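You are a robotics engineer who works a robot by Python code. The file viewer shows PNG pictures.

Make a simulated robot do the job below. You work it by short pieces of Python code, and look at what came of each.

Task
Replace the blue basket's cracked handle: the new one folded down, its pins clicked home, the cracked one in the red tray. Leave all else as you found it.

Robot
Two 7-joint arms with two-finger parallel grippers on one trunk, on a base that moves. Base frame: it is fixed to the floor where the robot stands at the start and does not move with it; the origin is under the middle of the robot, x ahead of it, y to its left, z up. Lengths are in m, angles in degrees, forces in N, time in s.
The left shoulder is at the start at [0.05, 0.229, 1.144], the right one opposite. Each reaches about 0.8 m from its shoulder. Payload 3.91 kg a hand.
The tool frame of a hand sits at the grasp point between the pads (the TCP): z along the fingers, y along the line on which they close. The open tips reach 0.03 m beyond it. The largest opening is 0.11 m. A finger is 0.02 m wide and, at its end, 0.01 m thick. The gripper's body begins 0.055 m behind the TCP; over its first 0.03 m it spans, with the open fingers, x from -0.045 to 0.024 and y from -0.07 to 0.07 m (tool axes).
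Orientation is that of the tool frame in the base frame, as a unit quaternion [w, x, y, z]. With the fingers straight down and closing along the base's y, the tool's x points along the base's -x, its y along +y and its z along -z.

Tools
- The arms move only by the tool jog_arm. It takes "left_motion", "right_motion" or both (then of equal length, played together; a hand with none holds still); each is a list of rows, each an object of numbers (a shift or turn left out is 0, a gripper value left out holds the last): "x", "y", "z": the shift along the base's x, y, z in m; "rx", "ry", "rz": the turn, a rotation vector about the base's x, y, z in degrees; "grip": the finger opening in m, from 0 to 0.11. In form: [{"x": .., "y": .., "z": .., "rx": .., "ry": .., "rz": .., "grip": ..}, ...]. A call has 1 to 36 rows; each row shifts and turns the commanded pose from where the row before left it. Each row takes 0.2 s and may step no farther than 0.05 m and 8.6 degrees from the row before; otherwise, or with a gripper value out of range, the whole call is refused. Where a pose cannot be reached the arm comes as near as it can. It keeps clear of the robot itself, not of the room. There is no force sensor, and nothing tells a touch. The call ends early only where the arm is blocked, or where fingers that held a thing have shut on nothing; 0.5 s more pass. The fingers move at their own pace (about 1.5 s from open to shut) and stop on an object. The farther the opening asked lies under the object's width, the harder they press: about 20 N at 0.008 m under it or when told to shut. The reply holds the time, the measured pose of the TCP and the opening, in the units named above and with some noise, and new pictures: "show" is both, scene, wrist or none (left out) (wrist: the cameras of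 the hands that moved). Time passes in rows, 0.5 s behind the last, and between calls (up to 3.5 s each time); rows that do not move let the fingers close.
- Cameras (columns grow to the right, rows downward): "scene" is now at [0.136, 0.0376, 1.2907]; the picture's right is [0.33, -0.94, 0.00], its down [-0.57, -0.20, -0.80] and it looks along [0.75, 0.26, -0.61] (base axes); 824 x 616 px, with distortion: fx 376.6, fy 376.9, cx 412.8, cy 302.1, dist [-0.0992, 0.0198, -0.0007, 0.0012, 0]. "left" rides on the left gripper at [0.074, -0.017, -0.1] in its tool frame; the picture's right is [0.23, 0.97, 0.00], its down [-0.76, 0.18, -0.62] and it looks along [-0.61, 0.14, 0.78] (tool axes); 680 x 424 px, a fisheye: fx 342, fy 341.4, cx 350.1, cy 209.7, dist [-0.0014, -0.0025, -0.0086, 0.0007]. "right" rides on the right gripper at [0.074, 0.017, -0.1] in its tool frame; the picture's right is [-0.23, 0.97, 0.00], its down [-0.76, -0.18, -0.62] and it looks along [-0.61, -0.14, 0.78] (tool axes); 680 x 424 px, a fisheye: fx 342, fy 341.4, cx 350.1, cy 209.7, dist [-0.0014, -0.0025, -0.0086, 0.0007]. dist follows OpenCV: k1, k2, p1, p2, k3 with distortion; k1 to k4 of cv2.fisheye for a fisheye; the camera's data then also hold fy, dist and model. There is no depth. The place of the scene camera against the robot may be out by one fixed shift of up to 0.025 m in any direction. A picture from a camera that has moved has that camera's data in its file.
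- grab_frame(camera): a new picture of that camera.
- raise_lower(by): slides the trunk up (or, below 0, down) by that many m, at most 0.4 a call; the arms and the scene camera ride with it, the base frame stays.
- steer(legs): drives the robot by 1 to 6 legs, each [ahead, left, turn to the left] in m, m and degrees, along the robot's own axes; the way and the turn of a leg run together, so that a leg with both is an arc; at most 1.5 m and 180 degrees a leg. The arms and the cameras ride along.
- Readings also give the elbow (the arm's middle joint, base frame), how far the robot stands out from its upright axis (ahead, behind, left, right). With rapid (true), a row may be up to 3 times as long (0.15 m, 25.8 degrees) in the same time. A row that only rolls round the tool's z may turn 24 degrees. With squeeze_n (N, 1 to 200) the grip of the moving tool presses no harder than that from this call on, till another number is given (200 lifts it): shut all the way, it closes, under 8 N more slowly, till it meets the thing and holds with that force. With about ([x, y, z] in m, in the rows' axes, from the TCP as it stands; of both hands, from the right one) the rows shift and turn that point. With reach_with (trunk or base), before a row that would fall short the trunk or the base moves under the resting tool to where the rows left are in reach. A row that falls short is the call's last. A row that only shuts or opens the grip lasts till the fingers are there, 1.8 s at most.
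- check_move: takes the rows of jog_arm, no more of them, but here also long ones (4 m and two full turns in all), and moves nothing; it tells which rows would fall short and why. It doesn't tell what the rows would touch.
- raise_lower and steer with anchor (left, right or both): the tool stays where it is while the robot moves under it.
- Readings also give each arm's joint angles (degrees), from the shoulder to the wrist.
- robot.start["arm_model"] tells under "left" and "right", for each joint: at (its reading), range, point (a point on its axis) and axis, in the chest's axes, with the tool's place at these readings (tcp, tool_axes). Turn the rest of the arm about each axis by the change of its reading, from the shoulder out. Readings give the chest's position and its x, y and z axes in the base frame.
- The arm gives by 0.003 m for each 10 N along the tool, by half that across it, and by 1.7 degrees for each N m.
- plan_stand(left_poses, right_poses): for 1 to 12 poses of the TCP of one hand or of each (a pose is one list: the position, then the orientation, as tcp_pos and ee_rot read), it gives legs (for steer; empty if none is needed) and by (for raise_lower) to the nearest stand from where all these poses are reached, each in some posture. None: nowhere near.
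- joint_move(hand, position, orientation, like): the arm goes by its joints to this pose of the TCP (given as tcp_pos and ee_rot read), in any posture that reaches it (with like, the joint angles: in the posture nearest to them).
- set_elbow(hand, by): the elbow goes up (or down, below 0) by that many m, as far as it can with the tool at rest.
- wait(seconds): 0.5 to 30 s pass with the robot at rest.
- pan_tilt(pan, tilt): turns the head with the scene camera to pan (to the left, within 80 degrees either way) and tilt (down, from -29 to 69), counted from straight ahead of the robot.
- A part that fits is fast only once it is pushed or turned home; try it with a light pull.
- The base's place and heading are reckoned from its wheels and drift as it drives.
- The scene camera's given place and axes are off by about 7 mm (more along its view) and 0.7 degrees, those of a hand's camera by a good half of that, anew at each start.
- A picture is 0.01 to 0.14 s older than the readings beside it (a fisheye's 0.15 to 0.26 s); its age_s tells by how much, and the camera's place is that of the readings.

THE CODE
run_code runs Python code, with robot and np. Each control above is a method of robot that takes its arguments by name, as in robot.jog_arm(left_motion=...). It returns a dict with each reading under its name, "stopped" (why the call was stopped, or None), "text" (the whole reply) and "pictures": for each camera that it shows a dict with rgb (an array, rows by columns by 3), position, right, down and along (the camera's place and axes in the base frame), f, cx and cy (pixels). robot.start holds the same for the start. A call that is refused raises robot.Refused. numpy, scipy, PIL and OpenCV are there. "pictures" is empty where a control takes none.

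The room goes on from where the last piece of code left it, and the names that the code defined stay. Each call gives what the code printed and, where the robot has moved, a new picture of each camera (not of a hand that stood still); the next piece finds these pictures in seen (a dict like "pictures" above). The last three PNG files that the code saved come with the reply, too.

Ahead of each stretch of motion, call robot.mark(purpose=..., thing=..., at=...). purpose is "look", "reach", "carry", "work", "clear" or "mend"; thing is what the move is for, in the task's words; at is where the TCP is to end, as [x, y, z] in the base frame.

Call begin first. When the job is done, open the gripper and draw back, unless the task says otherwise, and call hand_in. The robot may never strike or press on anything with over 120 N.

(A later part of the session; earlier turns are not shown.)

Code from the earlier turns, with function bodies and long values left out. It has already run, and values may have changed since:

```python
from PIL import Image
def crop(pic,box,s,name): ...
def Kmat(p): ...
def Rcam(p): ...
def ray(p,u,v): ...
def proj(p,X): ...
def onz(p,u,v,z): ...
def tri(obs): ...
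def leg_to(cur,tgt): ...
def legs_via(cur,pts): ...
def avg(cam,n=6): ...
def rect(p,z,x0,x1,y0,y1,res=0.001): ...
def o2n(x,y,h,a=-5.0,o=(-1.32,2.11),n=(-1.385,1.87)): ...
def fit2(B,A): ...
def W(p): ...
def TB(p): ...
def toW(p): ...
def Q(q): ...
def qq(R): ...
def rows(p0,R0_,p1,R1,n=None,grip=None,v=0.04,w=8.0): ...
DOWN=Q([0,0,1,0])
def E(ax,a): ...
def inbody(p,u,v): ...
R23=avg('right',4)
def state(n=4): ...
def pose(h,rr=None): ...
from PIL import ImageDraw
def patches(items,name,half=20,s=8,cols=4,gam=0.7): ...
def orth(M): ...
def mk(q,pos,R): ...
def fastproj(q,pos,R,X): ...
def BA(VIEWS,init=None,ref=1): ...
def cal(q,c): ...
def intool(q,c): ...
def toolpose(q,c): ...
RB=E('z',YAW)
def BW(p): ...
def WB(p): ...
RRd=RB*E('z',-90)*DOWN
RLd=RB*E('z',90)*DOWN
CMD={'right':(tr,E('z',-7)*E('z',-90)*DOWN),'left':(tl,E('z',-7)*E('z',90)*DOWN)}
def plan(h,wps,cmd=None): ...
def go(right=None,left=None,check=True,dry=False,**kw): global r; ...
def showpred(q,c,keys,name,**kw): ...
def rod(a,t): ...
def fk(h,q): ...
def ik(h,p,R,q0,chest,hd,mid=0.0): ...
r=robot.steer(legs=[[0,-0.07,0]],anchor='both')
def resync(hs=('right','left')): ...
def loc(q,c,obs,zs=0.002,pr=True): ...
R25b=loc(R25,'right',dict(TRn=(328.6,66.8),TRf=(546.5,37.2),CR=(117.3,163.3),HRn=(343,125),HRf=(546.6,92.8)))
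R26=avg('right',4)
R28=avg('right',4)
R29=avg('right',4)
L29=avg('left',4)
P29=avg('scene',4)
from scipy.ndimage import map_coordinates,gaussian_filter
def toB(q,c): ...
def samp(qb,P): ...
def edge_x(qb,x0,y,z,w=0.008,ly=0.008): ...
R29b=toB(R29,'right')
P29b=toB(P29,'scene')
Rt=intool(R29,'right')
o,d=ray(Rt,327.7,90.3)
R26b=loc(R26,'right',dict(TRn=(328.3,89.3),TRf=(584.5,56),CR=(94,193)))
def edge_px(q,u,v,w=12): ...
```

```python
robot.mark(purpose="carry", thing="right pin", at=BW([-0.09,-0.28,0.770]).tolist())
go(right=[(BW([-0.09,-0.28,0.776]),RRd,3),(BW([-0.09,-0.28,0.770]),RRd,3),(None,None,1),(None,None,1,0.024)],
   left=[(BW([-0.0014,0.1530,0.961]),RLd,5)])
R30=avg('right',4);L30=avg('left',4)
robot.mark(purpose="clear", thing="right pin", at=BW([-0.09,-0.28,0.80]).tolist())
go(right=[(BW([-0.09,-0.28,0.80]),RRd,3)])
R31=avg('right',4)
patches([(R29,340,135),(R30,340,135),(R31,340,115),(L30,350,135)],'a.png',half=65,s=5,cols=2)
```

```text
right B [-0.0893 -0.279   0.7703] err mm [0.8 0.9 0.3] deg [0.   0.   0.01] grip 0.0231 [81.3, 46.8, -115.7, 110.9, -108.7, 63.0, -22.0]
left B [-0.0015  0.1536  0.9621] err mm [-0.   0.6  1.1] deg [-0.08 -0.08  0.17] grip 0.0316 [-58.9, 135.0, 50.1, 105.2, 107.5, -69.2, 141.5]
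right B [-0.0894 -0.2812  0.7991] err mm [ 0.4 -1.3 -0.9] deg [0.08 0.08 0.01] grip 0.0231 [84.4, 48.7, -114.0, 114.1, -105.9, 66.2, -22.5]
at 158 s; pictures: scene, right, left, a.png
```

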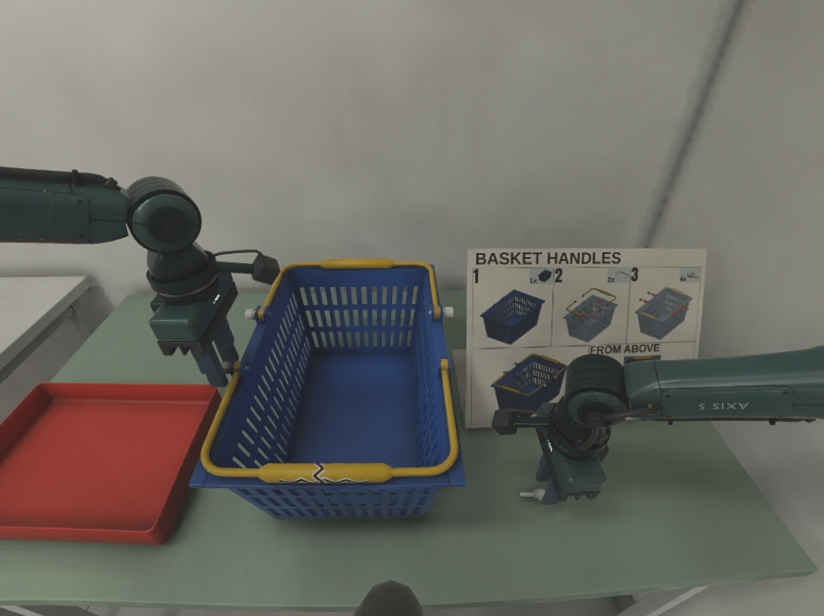

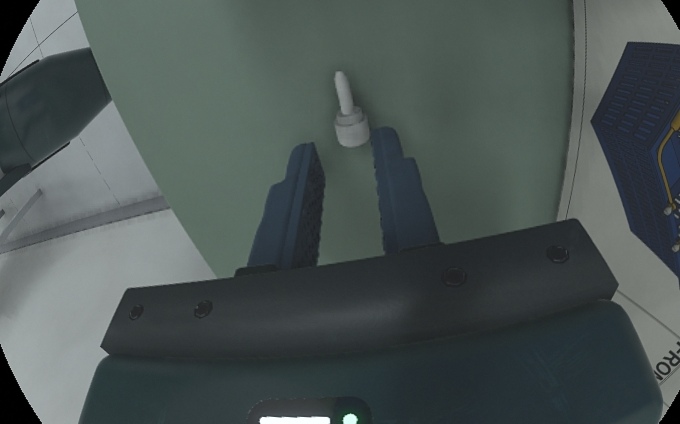

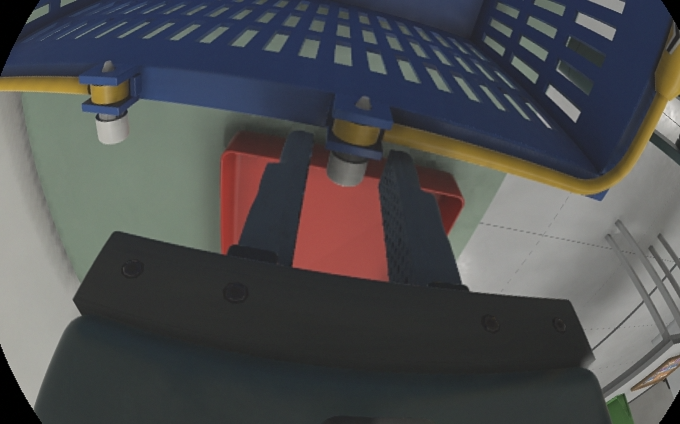

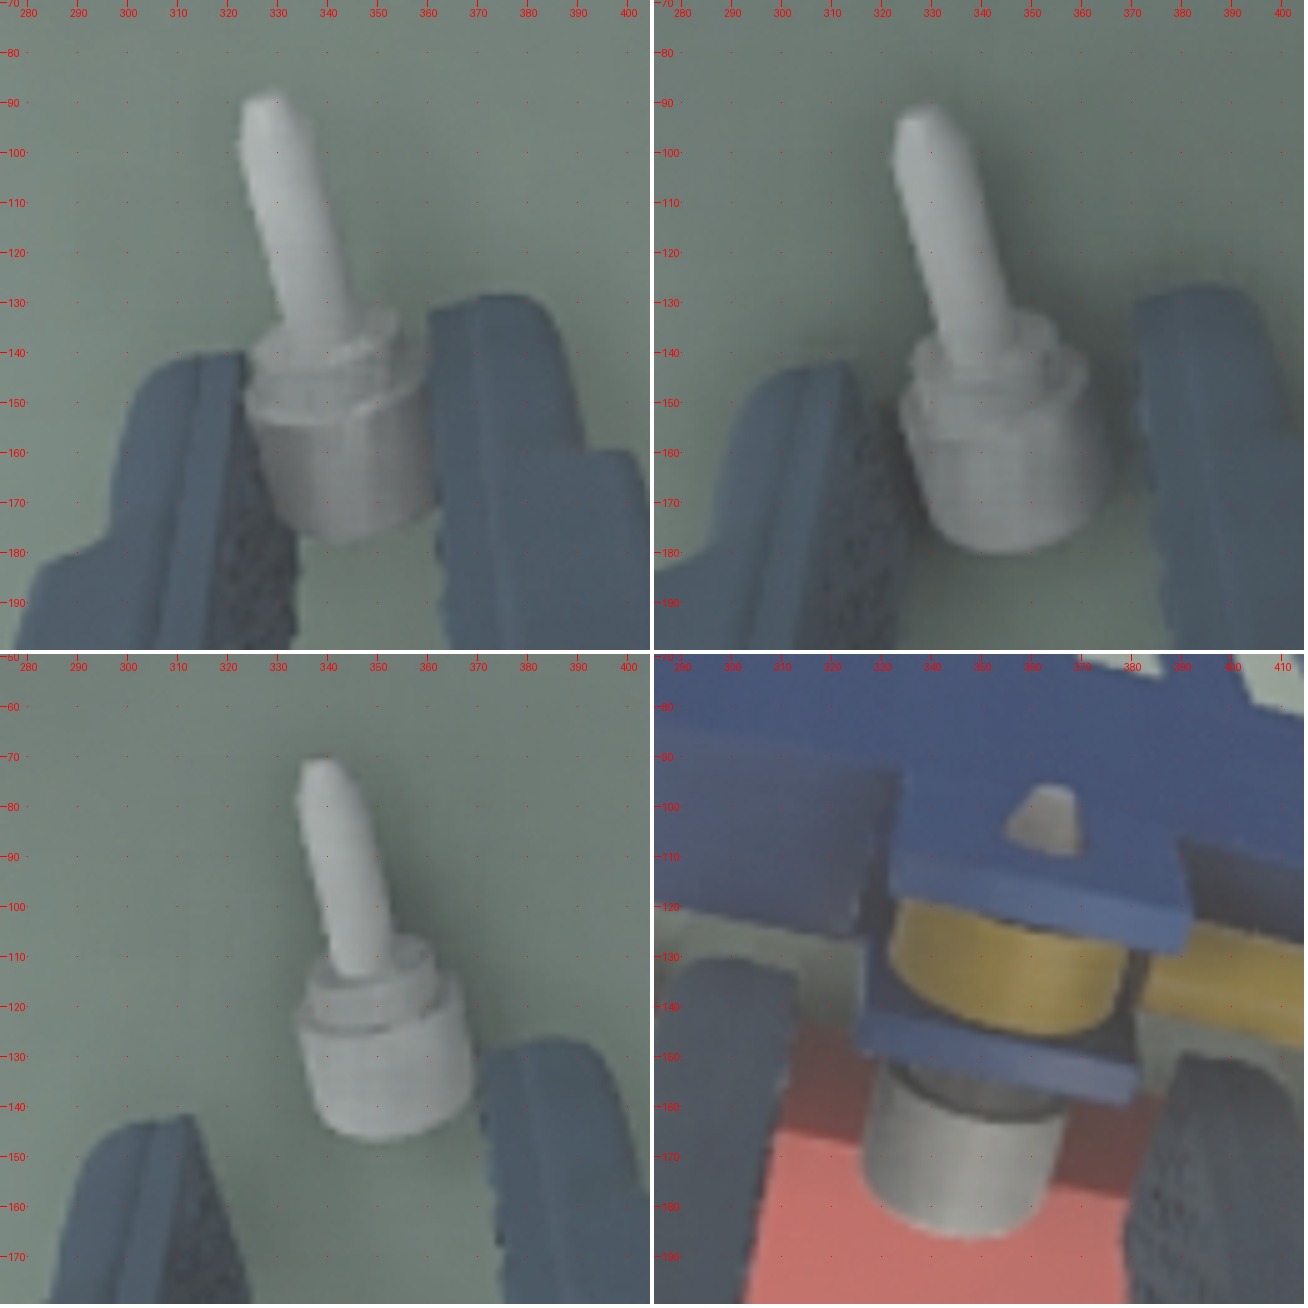

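```python
L30b=loc(L30,'left',dict(TLn=(364.7,97.5),TLf=(108,61.5),CL=(602,200.5)))
R0d=RB*DOWN
robot.mark(purpose="reach", thing="cracked handle", at=BW([-0.06,-0.132,0.963]).tolist())
def yawd(a): return RB*E('z',a)*DOWN
go(right=[(BW([-0.088,-0.275,0.90]),yawd(-72),3),(BW([-0.08,-0.245,0.975]),yawd(-48),3),(BW([-0.07,-0.185,1.005]),yawd(-24),3),(BW([-0.06,-0.132,0.992]),yawd(0),3,0.03)])
R32=avg('right',4)
R32b=toB(R32,'right')
def overlay(qb,lines,box,s,name,gam=0.8):
    a=np.clip((qb['rgb']/255.)**gam*255,0,255).astype(np.uint8)
    im=Image.fromarray(a).crop(box);im=im.resize((int(im.width*s),int(im.height*s)),Image.BICUBIC);d=ImageDraw.Draw(im)
    for L in lines:
        L=np.atleast_2d(np.array(L,float))
        P=L if len(L)==1 else np.concatenate([np.linspace(a_,b_,max(2,int(np.linalg.norm(a_-b_)/.002)+1)) for a_,b_ in zip(L[:-1],L[1:])])
        for u,v in fastproj(qb,qb['position'],Rcam(qb),P):
            x=(u-box[0]+.5)*s;y=(v-box[1]+.5)*s;d.ellipse([x-1,y-1,x+1,y+1],fill='red')
    im.save(name)
overlay(R32b,[[[-.152,-.14,.93],[0.05,-.14,.93]],[[-.135,-.1235,.93],[0.05,-.1235,.93]],[[-.12,-.132,.94],[0,-.132,.94]]],(220,0,500,280),4,'a.png')
```

```text
left shift mm [0.9 0.1 0.8] rot [-0.   -0.15 -0.14] res [ 0.5 -0.3 -0.4  0.3 -0.5 -0. ]
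  tool in basket [-0.0004  0.1516  0.963 ] x axis [-0.     -1.      0.0018] z axis [ 0.0016 -0.0018 -1.    ]
right B [-0.0587 -0.1319  0.9913] err mm [ 1.3 -0.  -0.7] deg [-0.12 -0.11  0.03] grip 0.0308 [101.8, 25.2, -96.7, 106.3, -80.4, 85.5, -102.0]
at 161 s; pictures: scene, right, a.png
```

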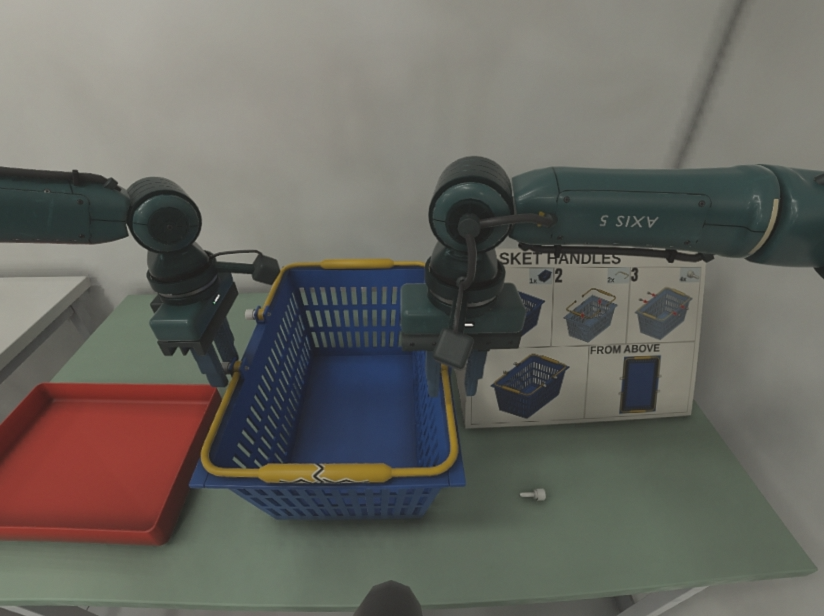

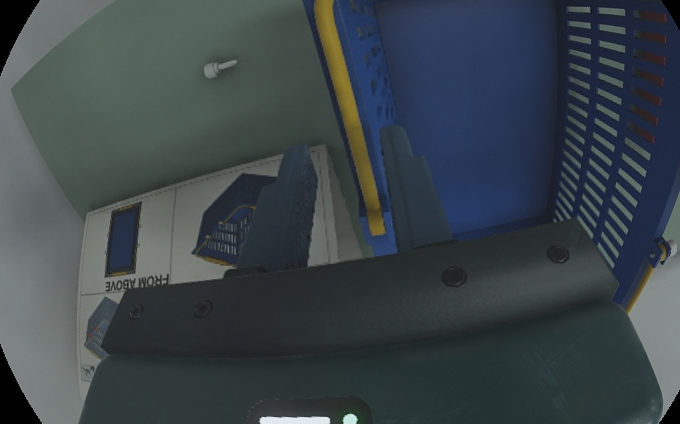

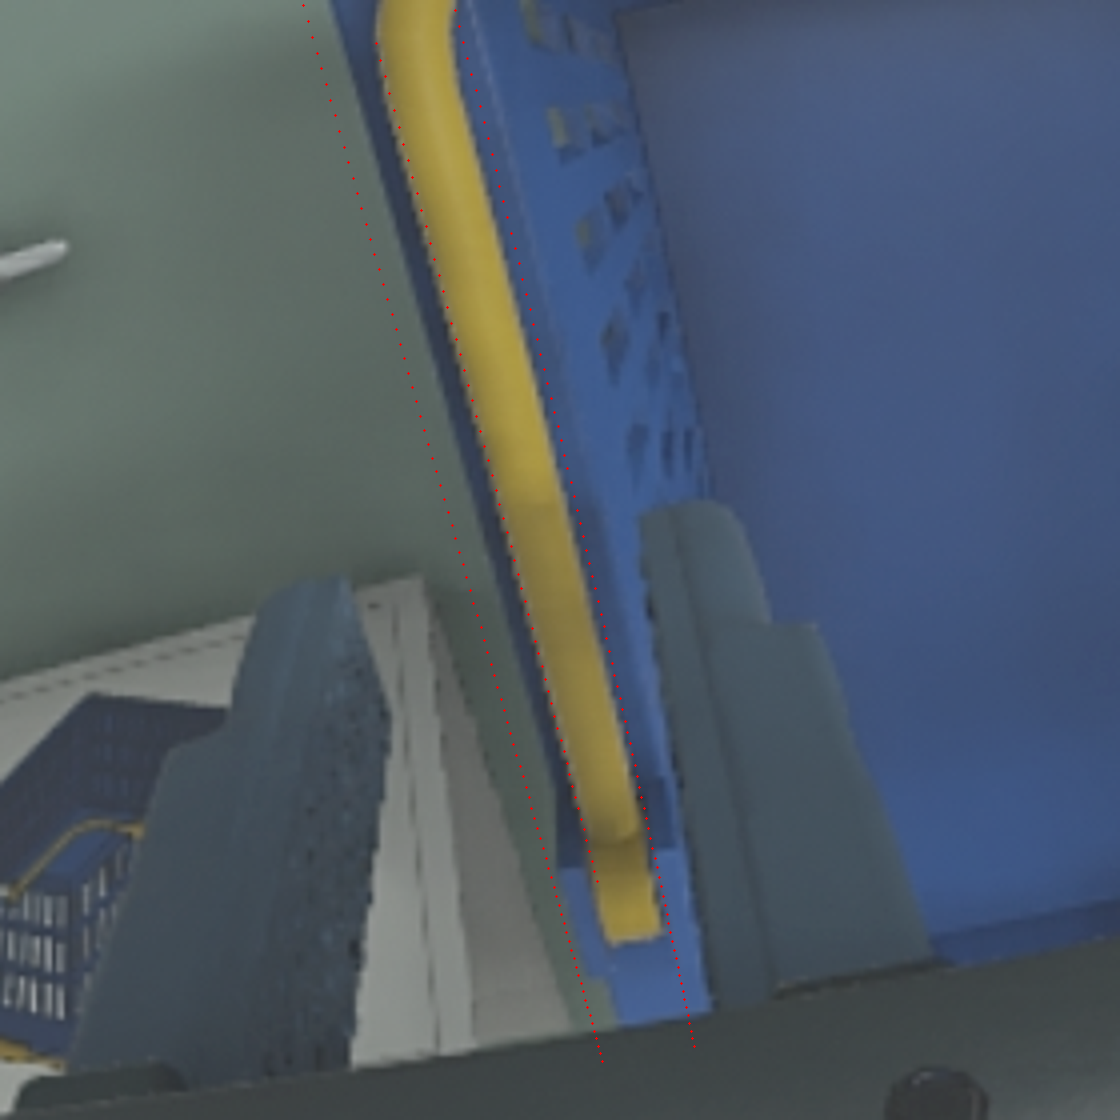

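```python
def yel(a):
    a=a.astype(float);return (np.minimum(a[...,0],a[...,1]*1.3)-a[...,2])/(a.sum(-1)+30)
def legc(q,v,u0,u1):
    y=yel(q['rgb'][v-1:v+2,u0:u1]).mean(0);m=np.clip((y-0.05)/0.1,0,1);return u0+(np.arange(len(m))*m).sum()/m.sum(),m.sum()
Rt=intool(R32,'right')
for v in(50,90,130,170,200):
    u,w=legc(R32,v,310,400);print(v,round(u,1),round(w,1),onz(Rt,u,v,.053))
print(WB(toolpose(R32,'right')[0]))
dy=np.mean([onz(Rt,legc(R32,v,310,400)[0],v,.053)[1] for v in(90,130,170)]);print(dy)
go(right=[(BW([-0.06,-0.132+dy,0.9625]),yawd(0),4),(None,None,1),(None,None,1,0.0)],left=[(BW([-0.001,0.1535,0.9615]),RLd,1),(None,None,4),(None,None,1,0.0)])
R33=avg('right',4);L33=avg('left',4)
patches([(R33,345,160),(L33,350,135)],'a.png',half=70,s=5,cols=2)
```

```text
50 332.6 17.8 [0.0415 0.003  0.053 ]
90 343.2 16.9 [0.0214 0.0031 0.053 ]
130 353.6 15.5 [-0.0001  0.0033  0.053 ]
170 363.9 14.2 [-0.0243  0.0035  0.053 ]
200 371.5 14.3 [-0.0448  0.0037  0.053 ]
[-0.0586 -0.1314  0.9923]
0.003289866533539538
right B [-0.06   -0.1298  0.9622] err mm [-0.1 -1.1 -0.3] deg [-0.11  0.01 -0.08] grip 0.0071 [98.8, 24.5, -98.7, 106.4, -83.7, 83.1, -101.1]
left B [-0.0007  0.1548  0.9617] err mm [0.4 1.3 0.2] deg [0.   0.   0.17] grip 0.0143 [-59.0, 135.0, 50.1, 104.9, 107.6, -69.2, 141.3]
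at 163 s; pictures: scene, right, left, a.png
```

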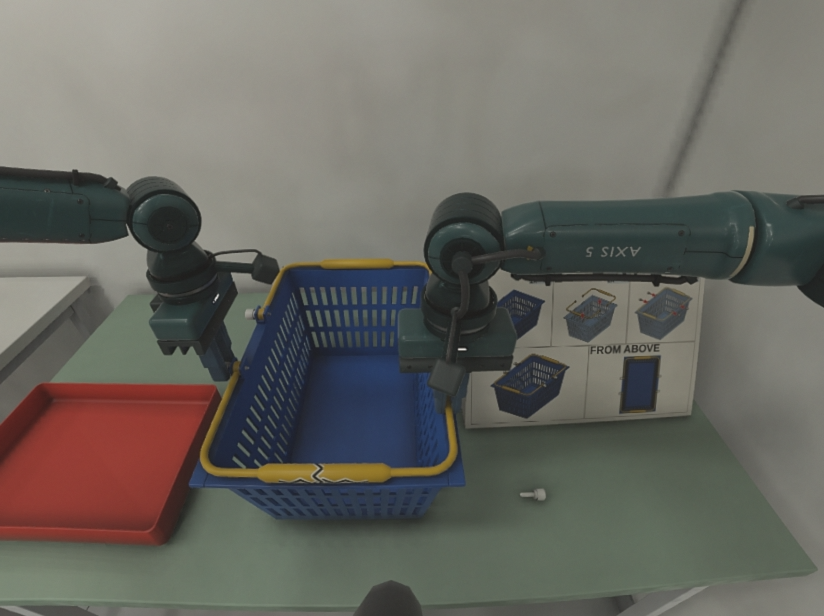

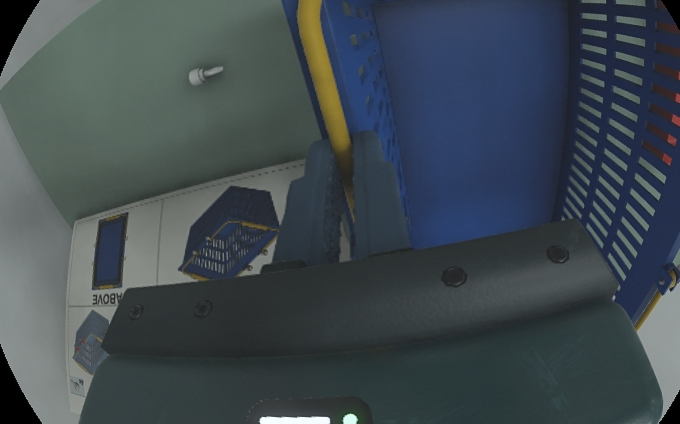

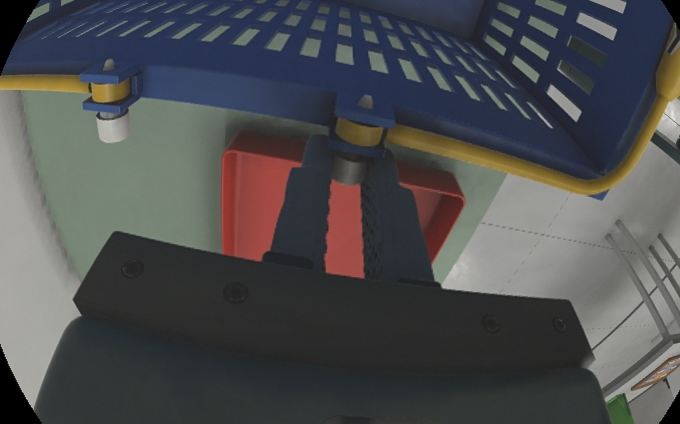

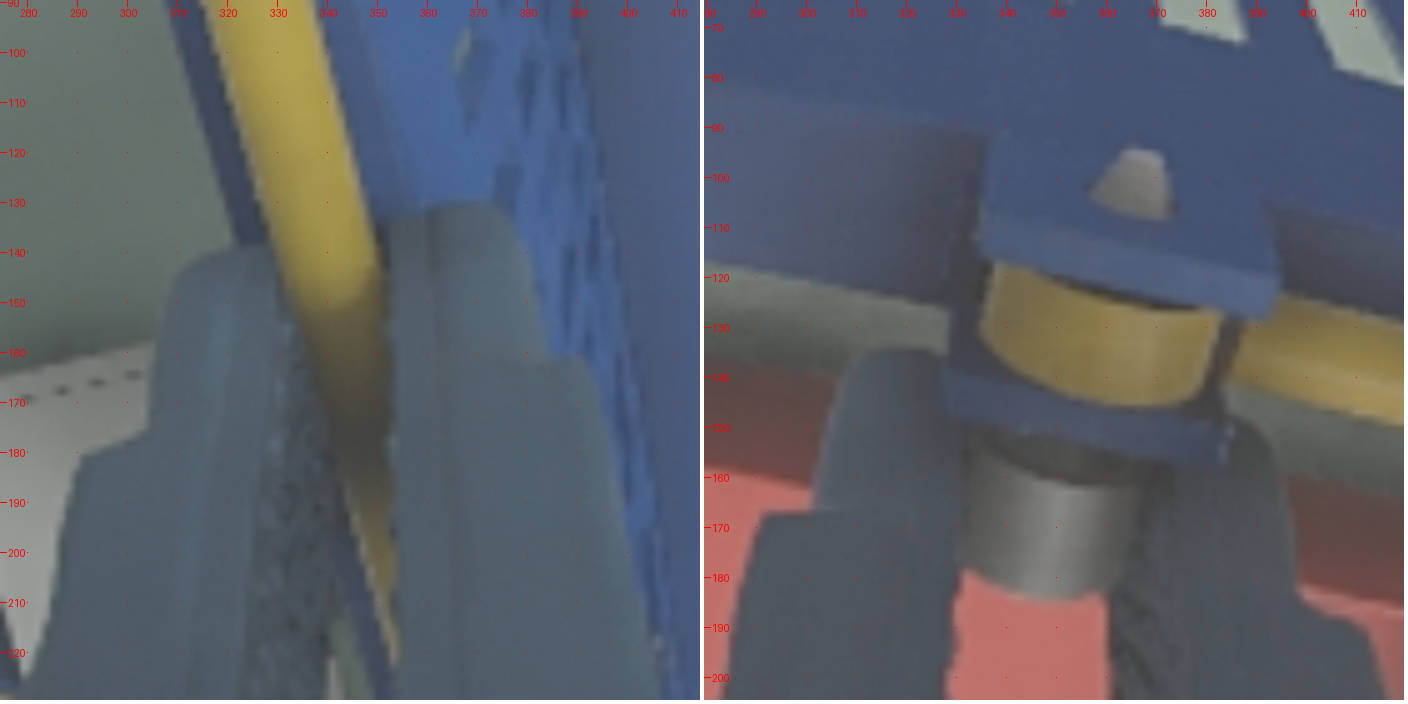

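```python
P33=avg('scene',6)
REF=dict(cmdL=WB(CMD['left'][0]),cmdR=WB(CMD['right'][0]))
robot.mark(purpose="work", thing="cracked handle's left pin", at=BW([0,0.185,0.9615]).tolist())
go(left=[(BW([-0.001,0.1665,0.9615]),RLd,5)])
L34=avg('left',2)
patches([(L34,355,125)],'a.png',half=70,s=6,cols=1)
```

```text
left B [0.0006 0.1643 0.9628] err mm [ 1.3 -2.4  1.3] deg [-0.64  0.19 -0.07] grip 0.0143 [-56.7, 134.4, 46.6, 105.1, 109.3, -67.3, 138.8]
at 164 s; pictures: scene, right, left, a.png
```

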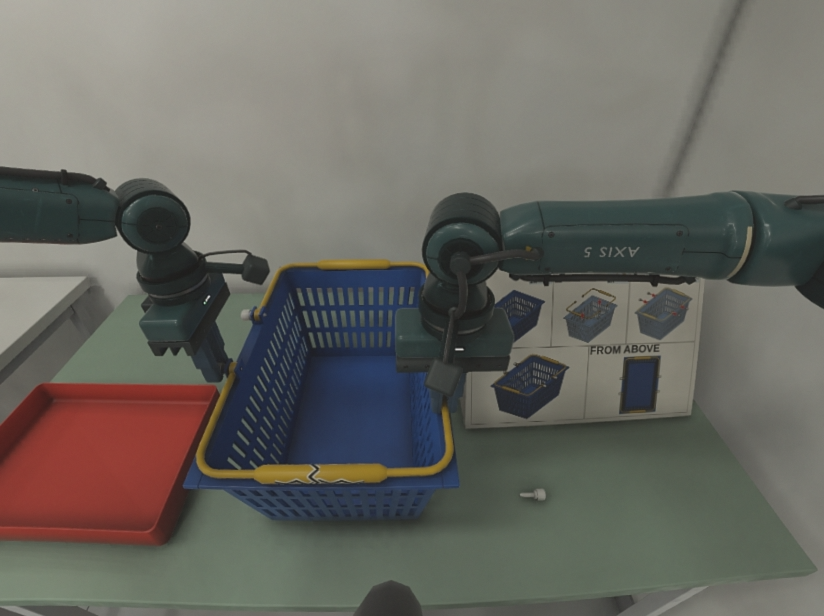

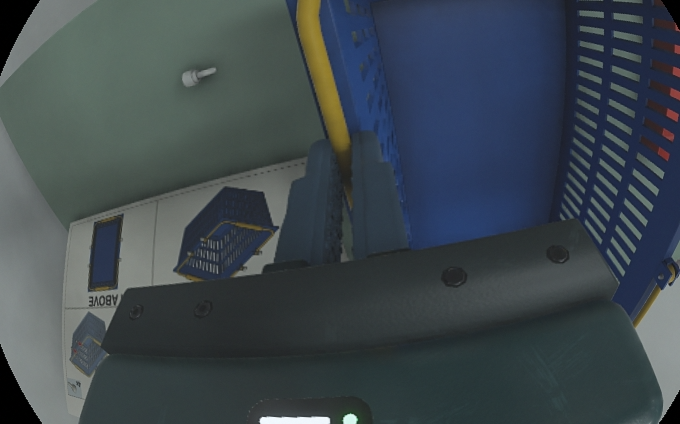

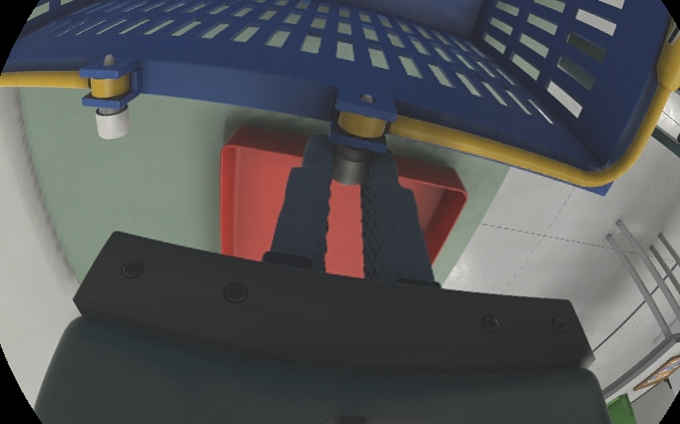

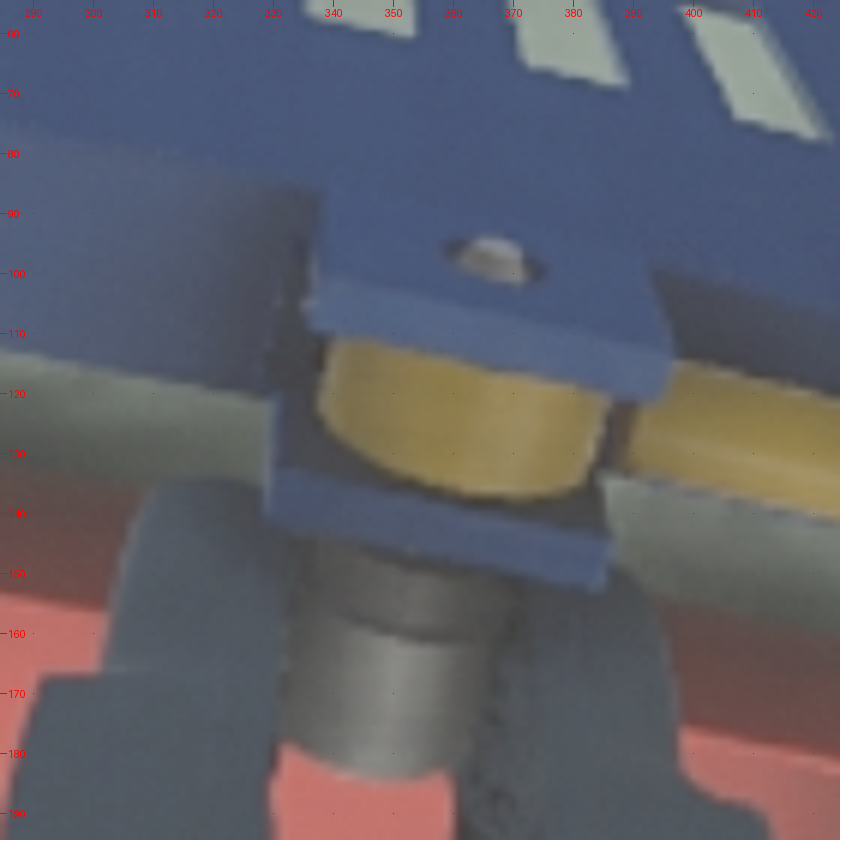

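```python
go(left=[(BW([-0.001,0.176,0.9615]),RLd,4)])
L35=avg('left',2)
patches([(L35,355,115)],'a.png',half=70,s=6,cols=1)
```

```text
left B [-0.0004  0.1772  0.9621] err mm [0.8 1.2 0.6] deg [0.   0.   0.17] grip 0.0143 [-56.0, 133.0, 45.7, 105.0, 108.5, -67.9, 137.6]
at 165 s; pictures: scene, left, a.png
```

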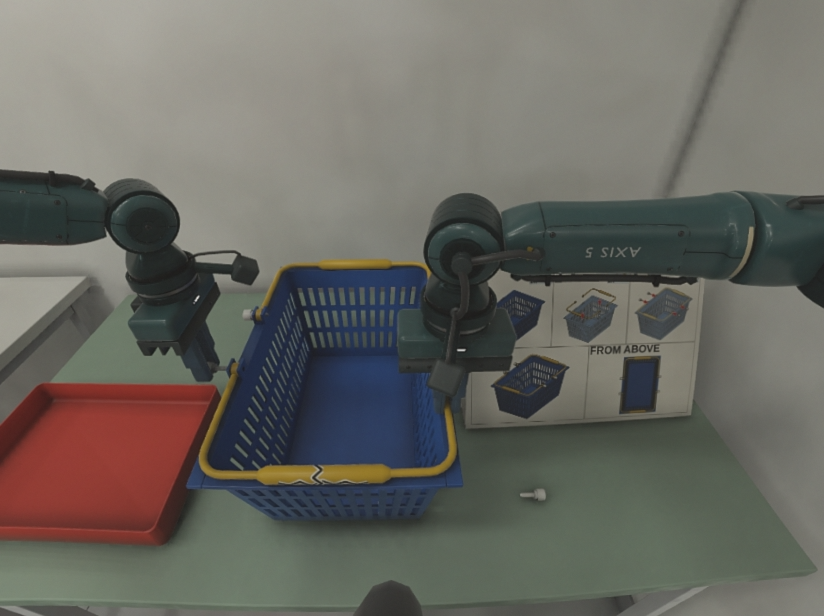

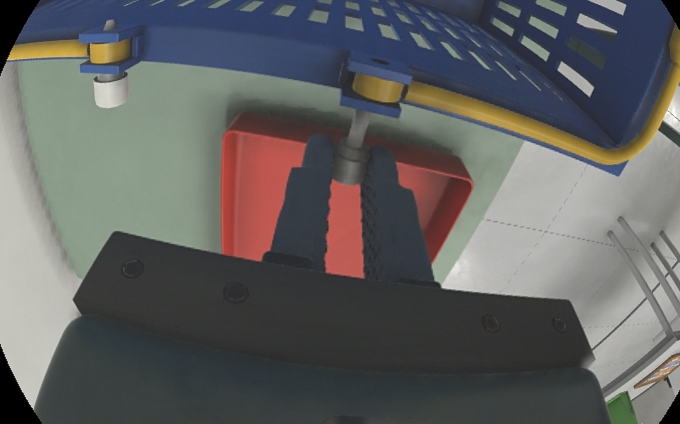

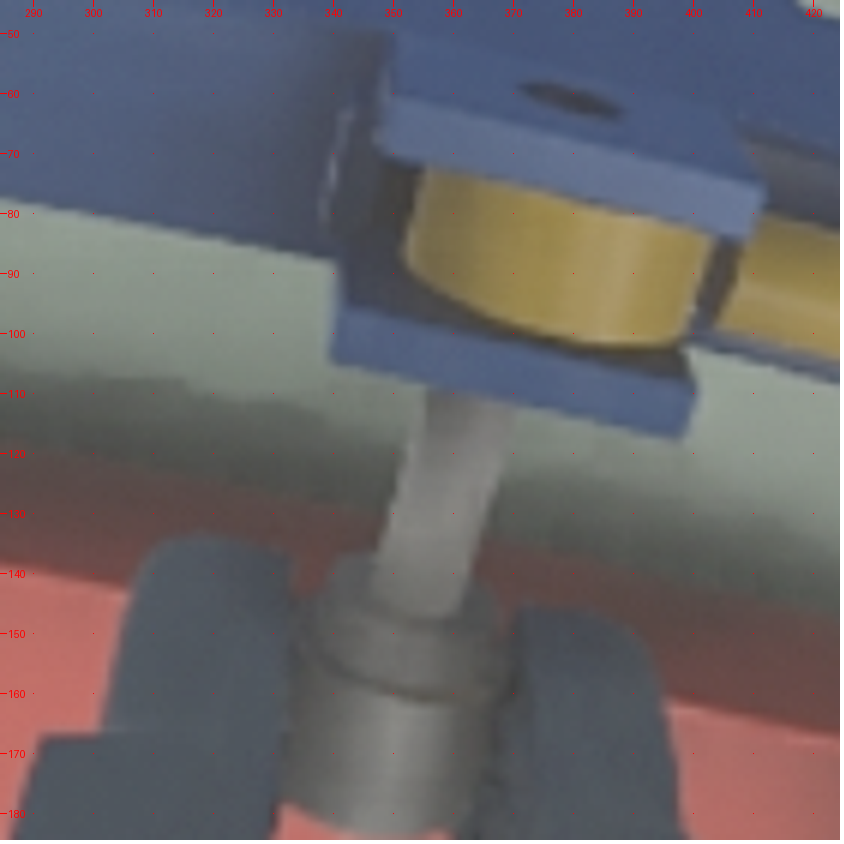

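```python
go(left=[(BW([-0.001,0.187,0.9615]),RLd,2)])
L36=avg('left',4);R36=avg('right',4);P36=avg('scene',6)
robot.mark(purpose="carry", thing="cracked handle", at=BW([-0.02,0.29,0.78]).tolist())
pr_=WB(CMD['right'][0])
go(right=[(BW(pr_+[0,0,0.008]),None,2),(BW(pr_+[0,0,0.035]),None,3)])
L37=avg('left',4);R37=avg('right',4);P37=avg('scene',6)
patches([(L36,370,90),(L37,370,90),(P36,240,400),(P37,240,400)],'a.png',half=90,s=4,cols=2)
```

```text
left B [0.0005 0.1878 0.9616] err mm [1.6 0.6 0.1] deg [ 0.16 -0.01  0.17] grip 0.0143 [-55.5, 131.6, 45.1, 104.7, 108.3, -68.3, 136.1]
right B [-0.0598 -0.1284  0.9971] err mm [ 0.3  0.3 -0.4] deg [-0.1   0.23  0.38] grip 0.0067 [102.6, 24.6, -96.9, 105.8, -79.2, 85.6, -102.3]
at 167 s; pictures: scene, right, left, a.png
```

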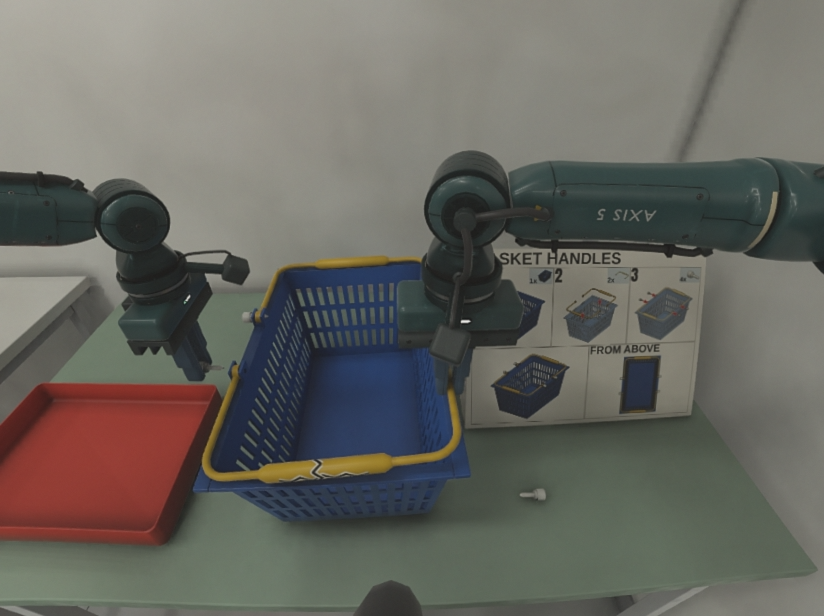

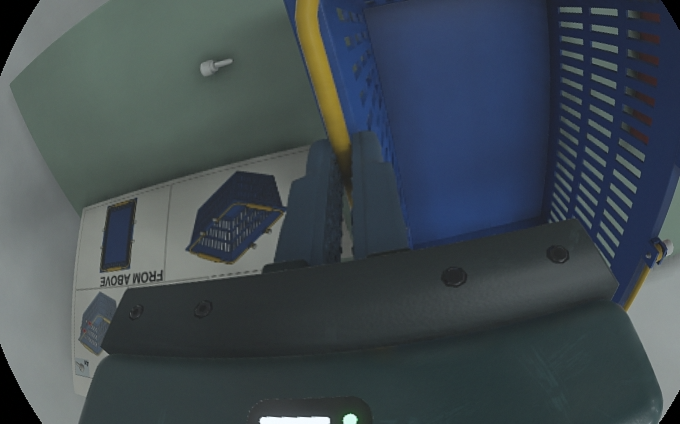

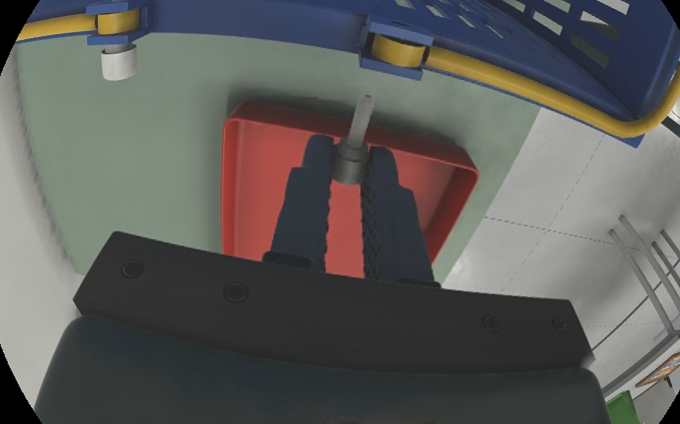

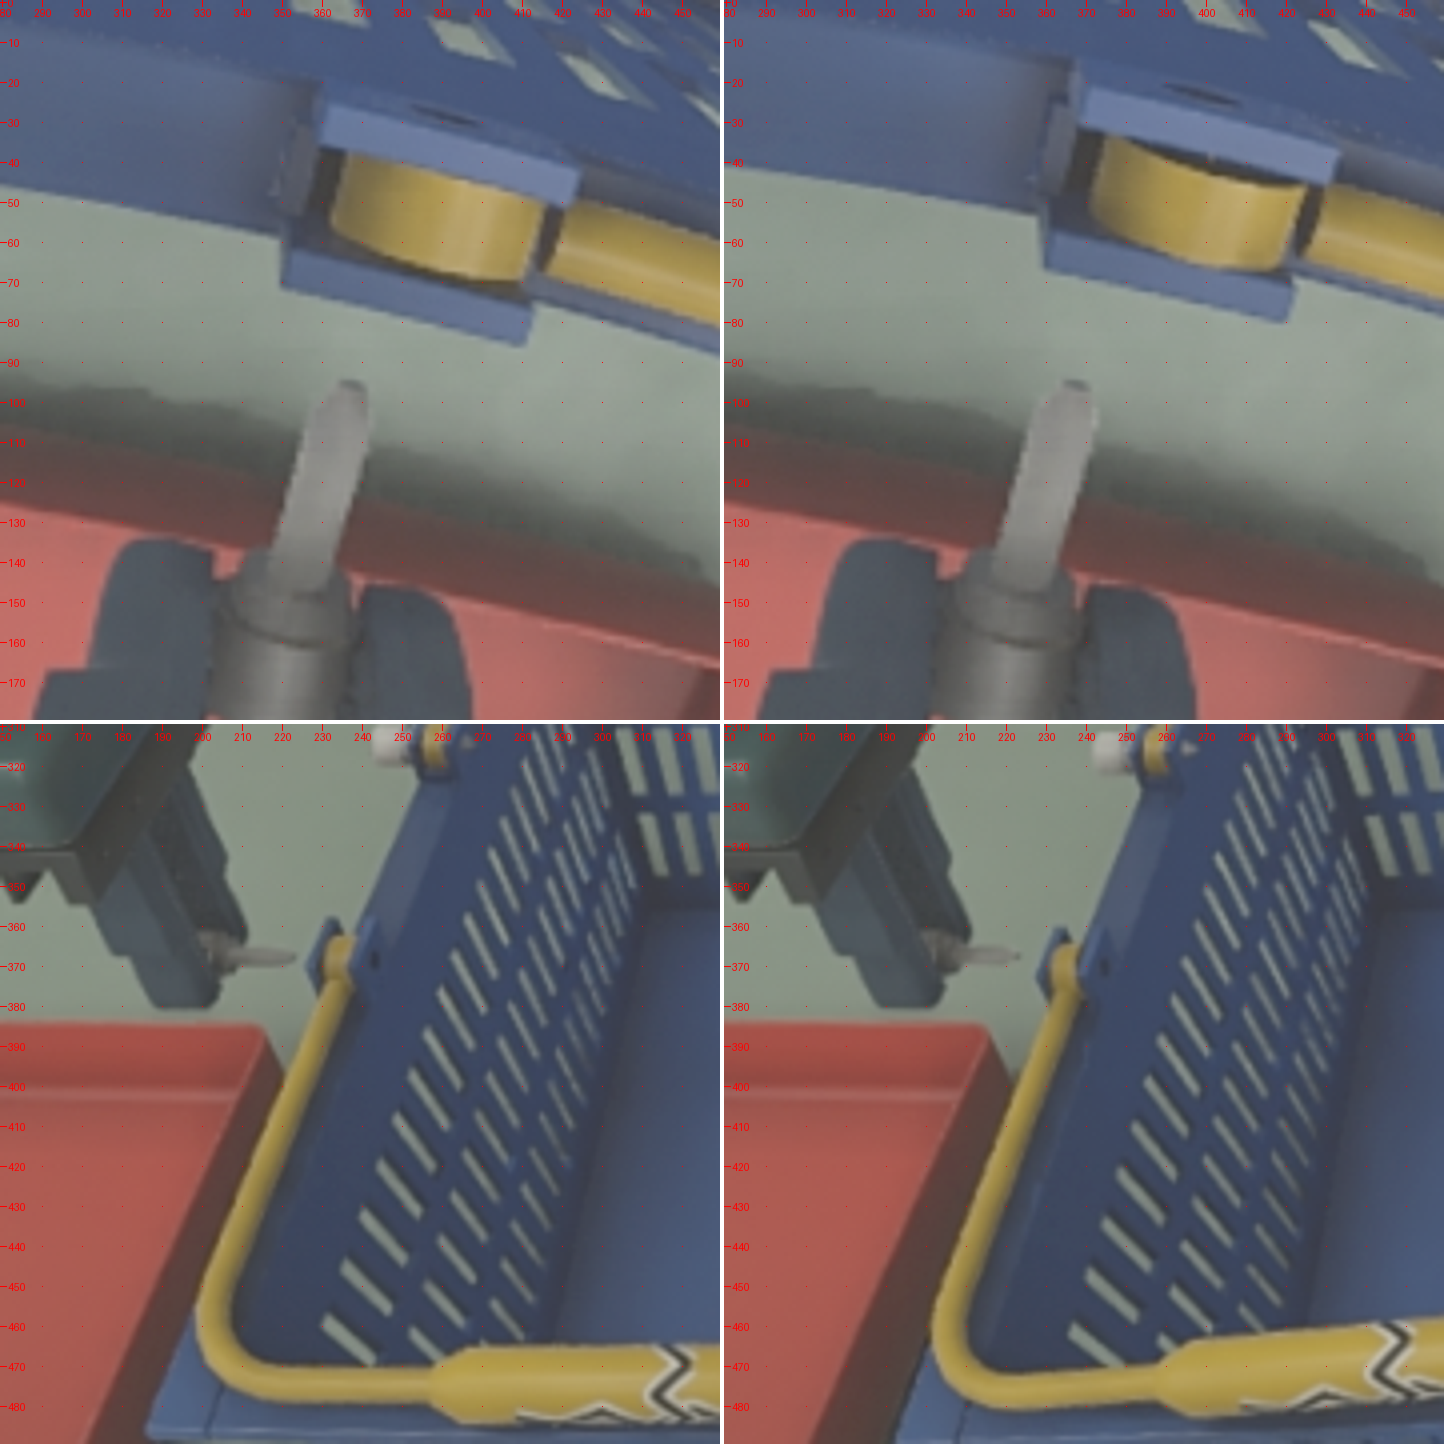

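```python
robot.mark(purpose="mend", thing="cracked handle", at=BW(pr_).tolist())
go(right=[(BW(pr_+[0,0,0.006]),None,4),(BW(pr_),None,2),(None,None,1),(None,None,1,0.03)])
robot.mark(purpose="reach", thing="cracked handle", at=BW([-0.136,0,0.965]).tolist())
go(right=[(BW(pr_+[0,0,0.03]),None,2),(BW([-0.075,-0.10,1.015]),yawd(-24),2,0.045),(BW([-0.12,-0.02,1.015]),yawd(-72),3),(BW([-0.138,0.0,1.0]),yawd(-90),2)],dry=True)
go(right=[(BW(pr_+[0,0,0.03]),None,2),(BW([-0.075,-0.10,1.015]),yawd(-24),3,0.045),(BW([-0.12,-0.02,1.015]),yawd(-73),6),(BW([-0.138,0.0,1.0]),yawd(-90),2)])
L38=avg('left',4);R38=avg('right',4);P38=avg('scene',6)
crop(P38,(170,330,490,530),4,'a.png')
```

```text
right B [-0.0599 -0.1289  0.9622] err mm [ 0.1 -0.2 -0.3] deg [-0.01 -0.23  0.03] grip 0.0298 [99.2, 24.5, -99.3, 106.6, -83.7, 82.4, -101.0]
CHECK: every row is in reach
right B [-0.1381 -0.0009  1.0001] err mm [-0.1 -0.9  0.1] deg [-0.08  0.09  0.09] grip 0.0446 [111.1, 1.1, -100.2, 102.8, -71.1, 76.6, 5.4]
at 173 s; pictures: scene, right, a.png
```

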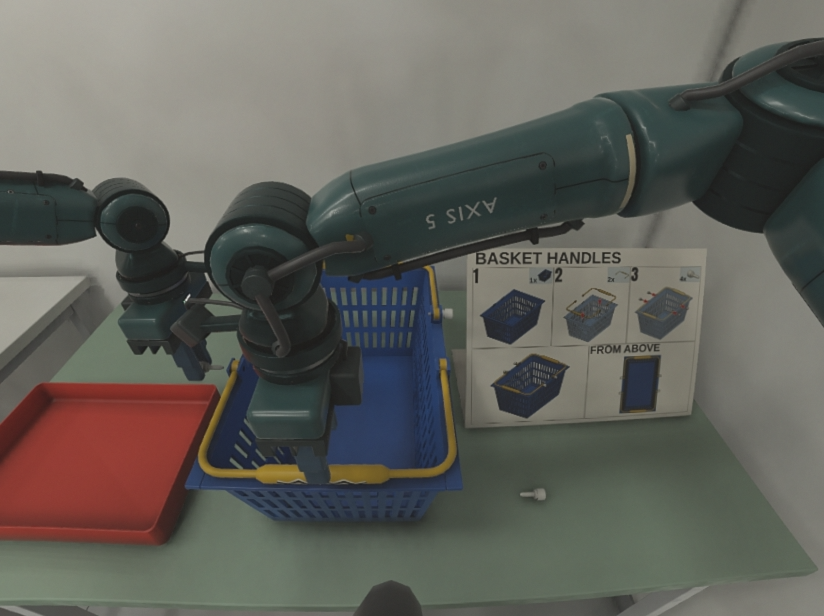

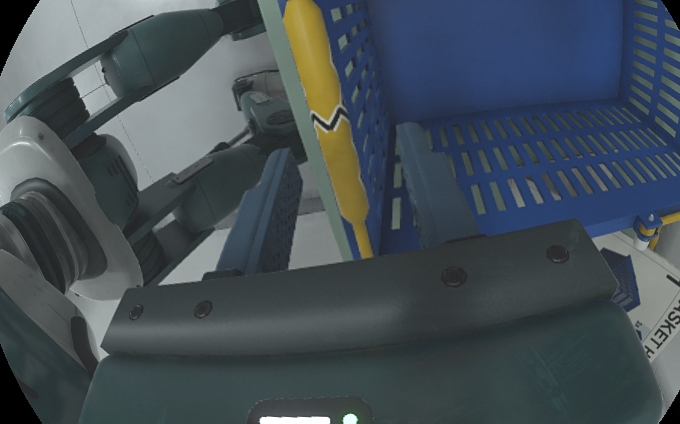

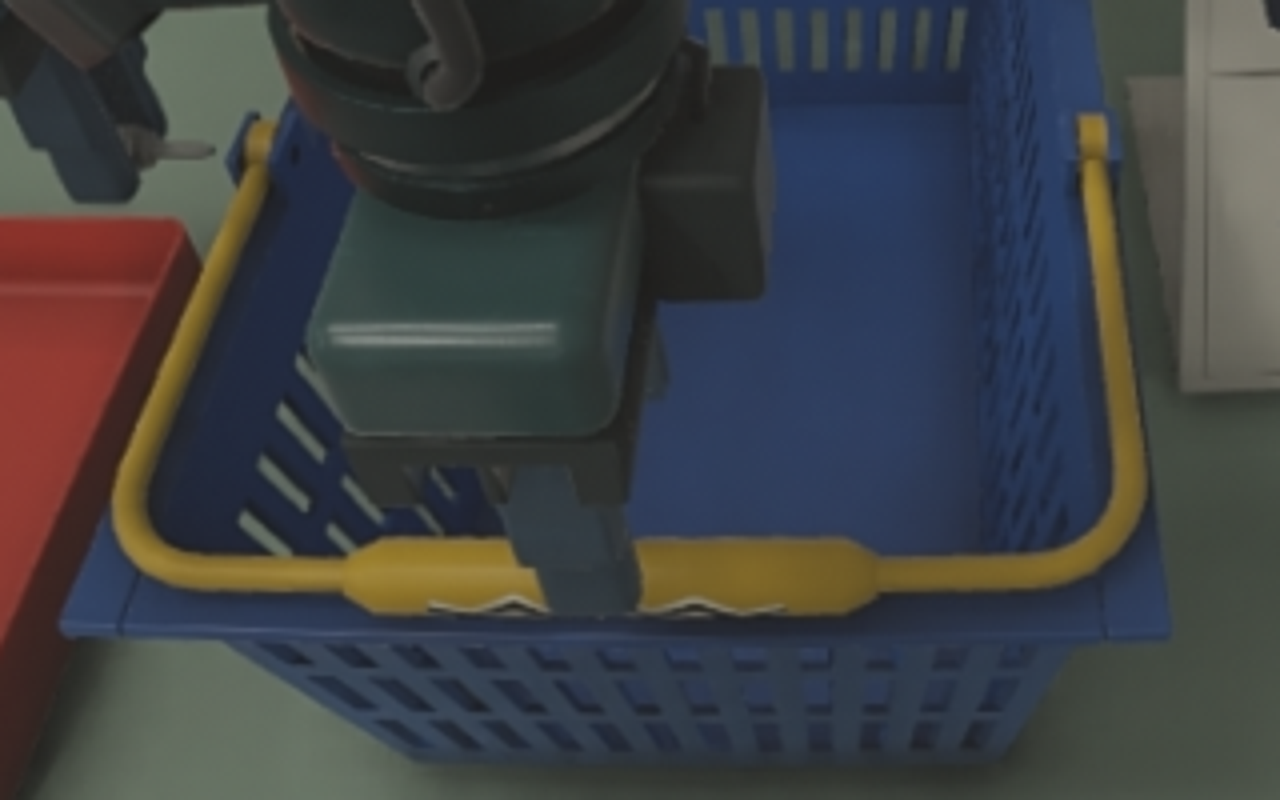

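```python
Rt=intool(R38,'right');pts=[]
for v in(25,50,80,100,215,235):
    u,w=legc(R38,v,275,385);X=onz(Rt,u,v,.061);pts.append(X);print(v,round(u,1),round(w,1),X, np.linalg.norm(onz(Rt,u-w/2,v,.061)-onz(Rt,u+w/2,v,.061)))
print('crack',onz(Rt,329,120,.052))
P38b=toB(P38,'scene')
print([onz(P38b,u,v,z) for u,v,z in((185,486.5,.93),(462,487.5,.93),(256,473.5,.94),(389,473.5,.94))])
P29b=toB(P29,'scene');print([onz(P29b,u,v,z) for u,v,z in((190,485,.93),(466,483,.93),(259,471.5,.94),(391,471,.94))])
print(WB(toolpose(R38,'right')[0]))
chest38=dict(r)
patches([(R38,95,95),(R23,362,130),(R38,650,225)],'a.png',half=95,s=4,cols=2,gam=.6)
```

```text
25 303.9 39.7 [ 0.0552 -0.0076  0.061 ] 0.018403107897898608
50 309.9 37.6 [ 0.0426 -0.0081  0.061 ] 0.01779996664350736
80 318.8 37.9 [ 0.0268 -0.0079  0.061 ] 0.018453652471945064
100 322.4 33.4 [ 0.0161 -0.0089  0.061 ] 0.01670407407382389
215 353.9 22.6 [-0.0597 -0.0097  0.061 ] 0.013871748992991224
235 361.2 11.6 [-0.0771 -0.0086  0.061 ] 0.007502972738210342
crack [ 0.0083 -0.0071  0.052 ]
[array([-0.1543,  0.1419,  0.93  ]), array([-0.157 , -0.1361,  0.93  ]), array([-0.1443,  0.0686,  0.94  ]), array([-0.1451, -0.064 ,  0.94  ])]
[array([-0.1524,  0.1376,  0.93  ]), array([-0.1523, -0.1408,  0.93  ]), array([-0.1419,  0.0663,  0.94  ]), array([-0.1422, -0.066 ,  0.94  ])]
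[-0.1376 -0.0013  1.0004]
at 173 s; pictures: a.png
```

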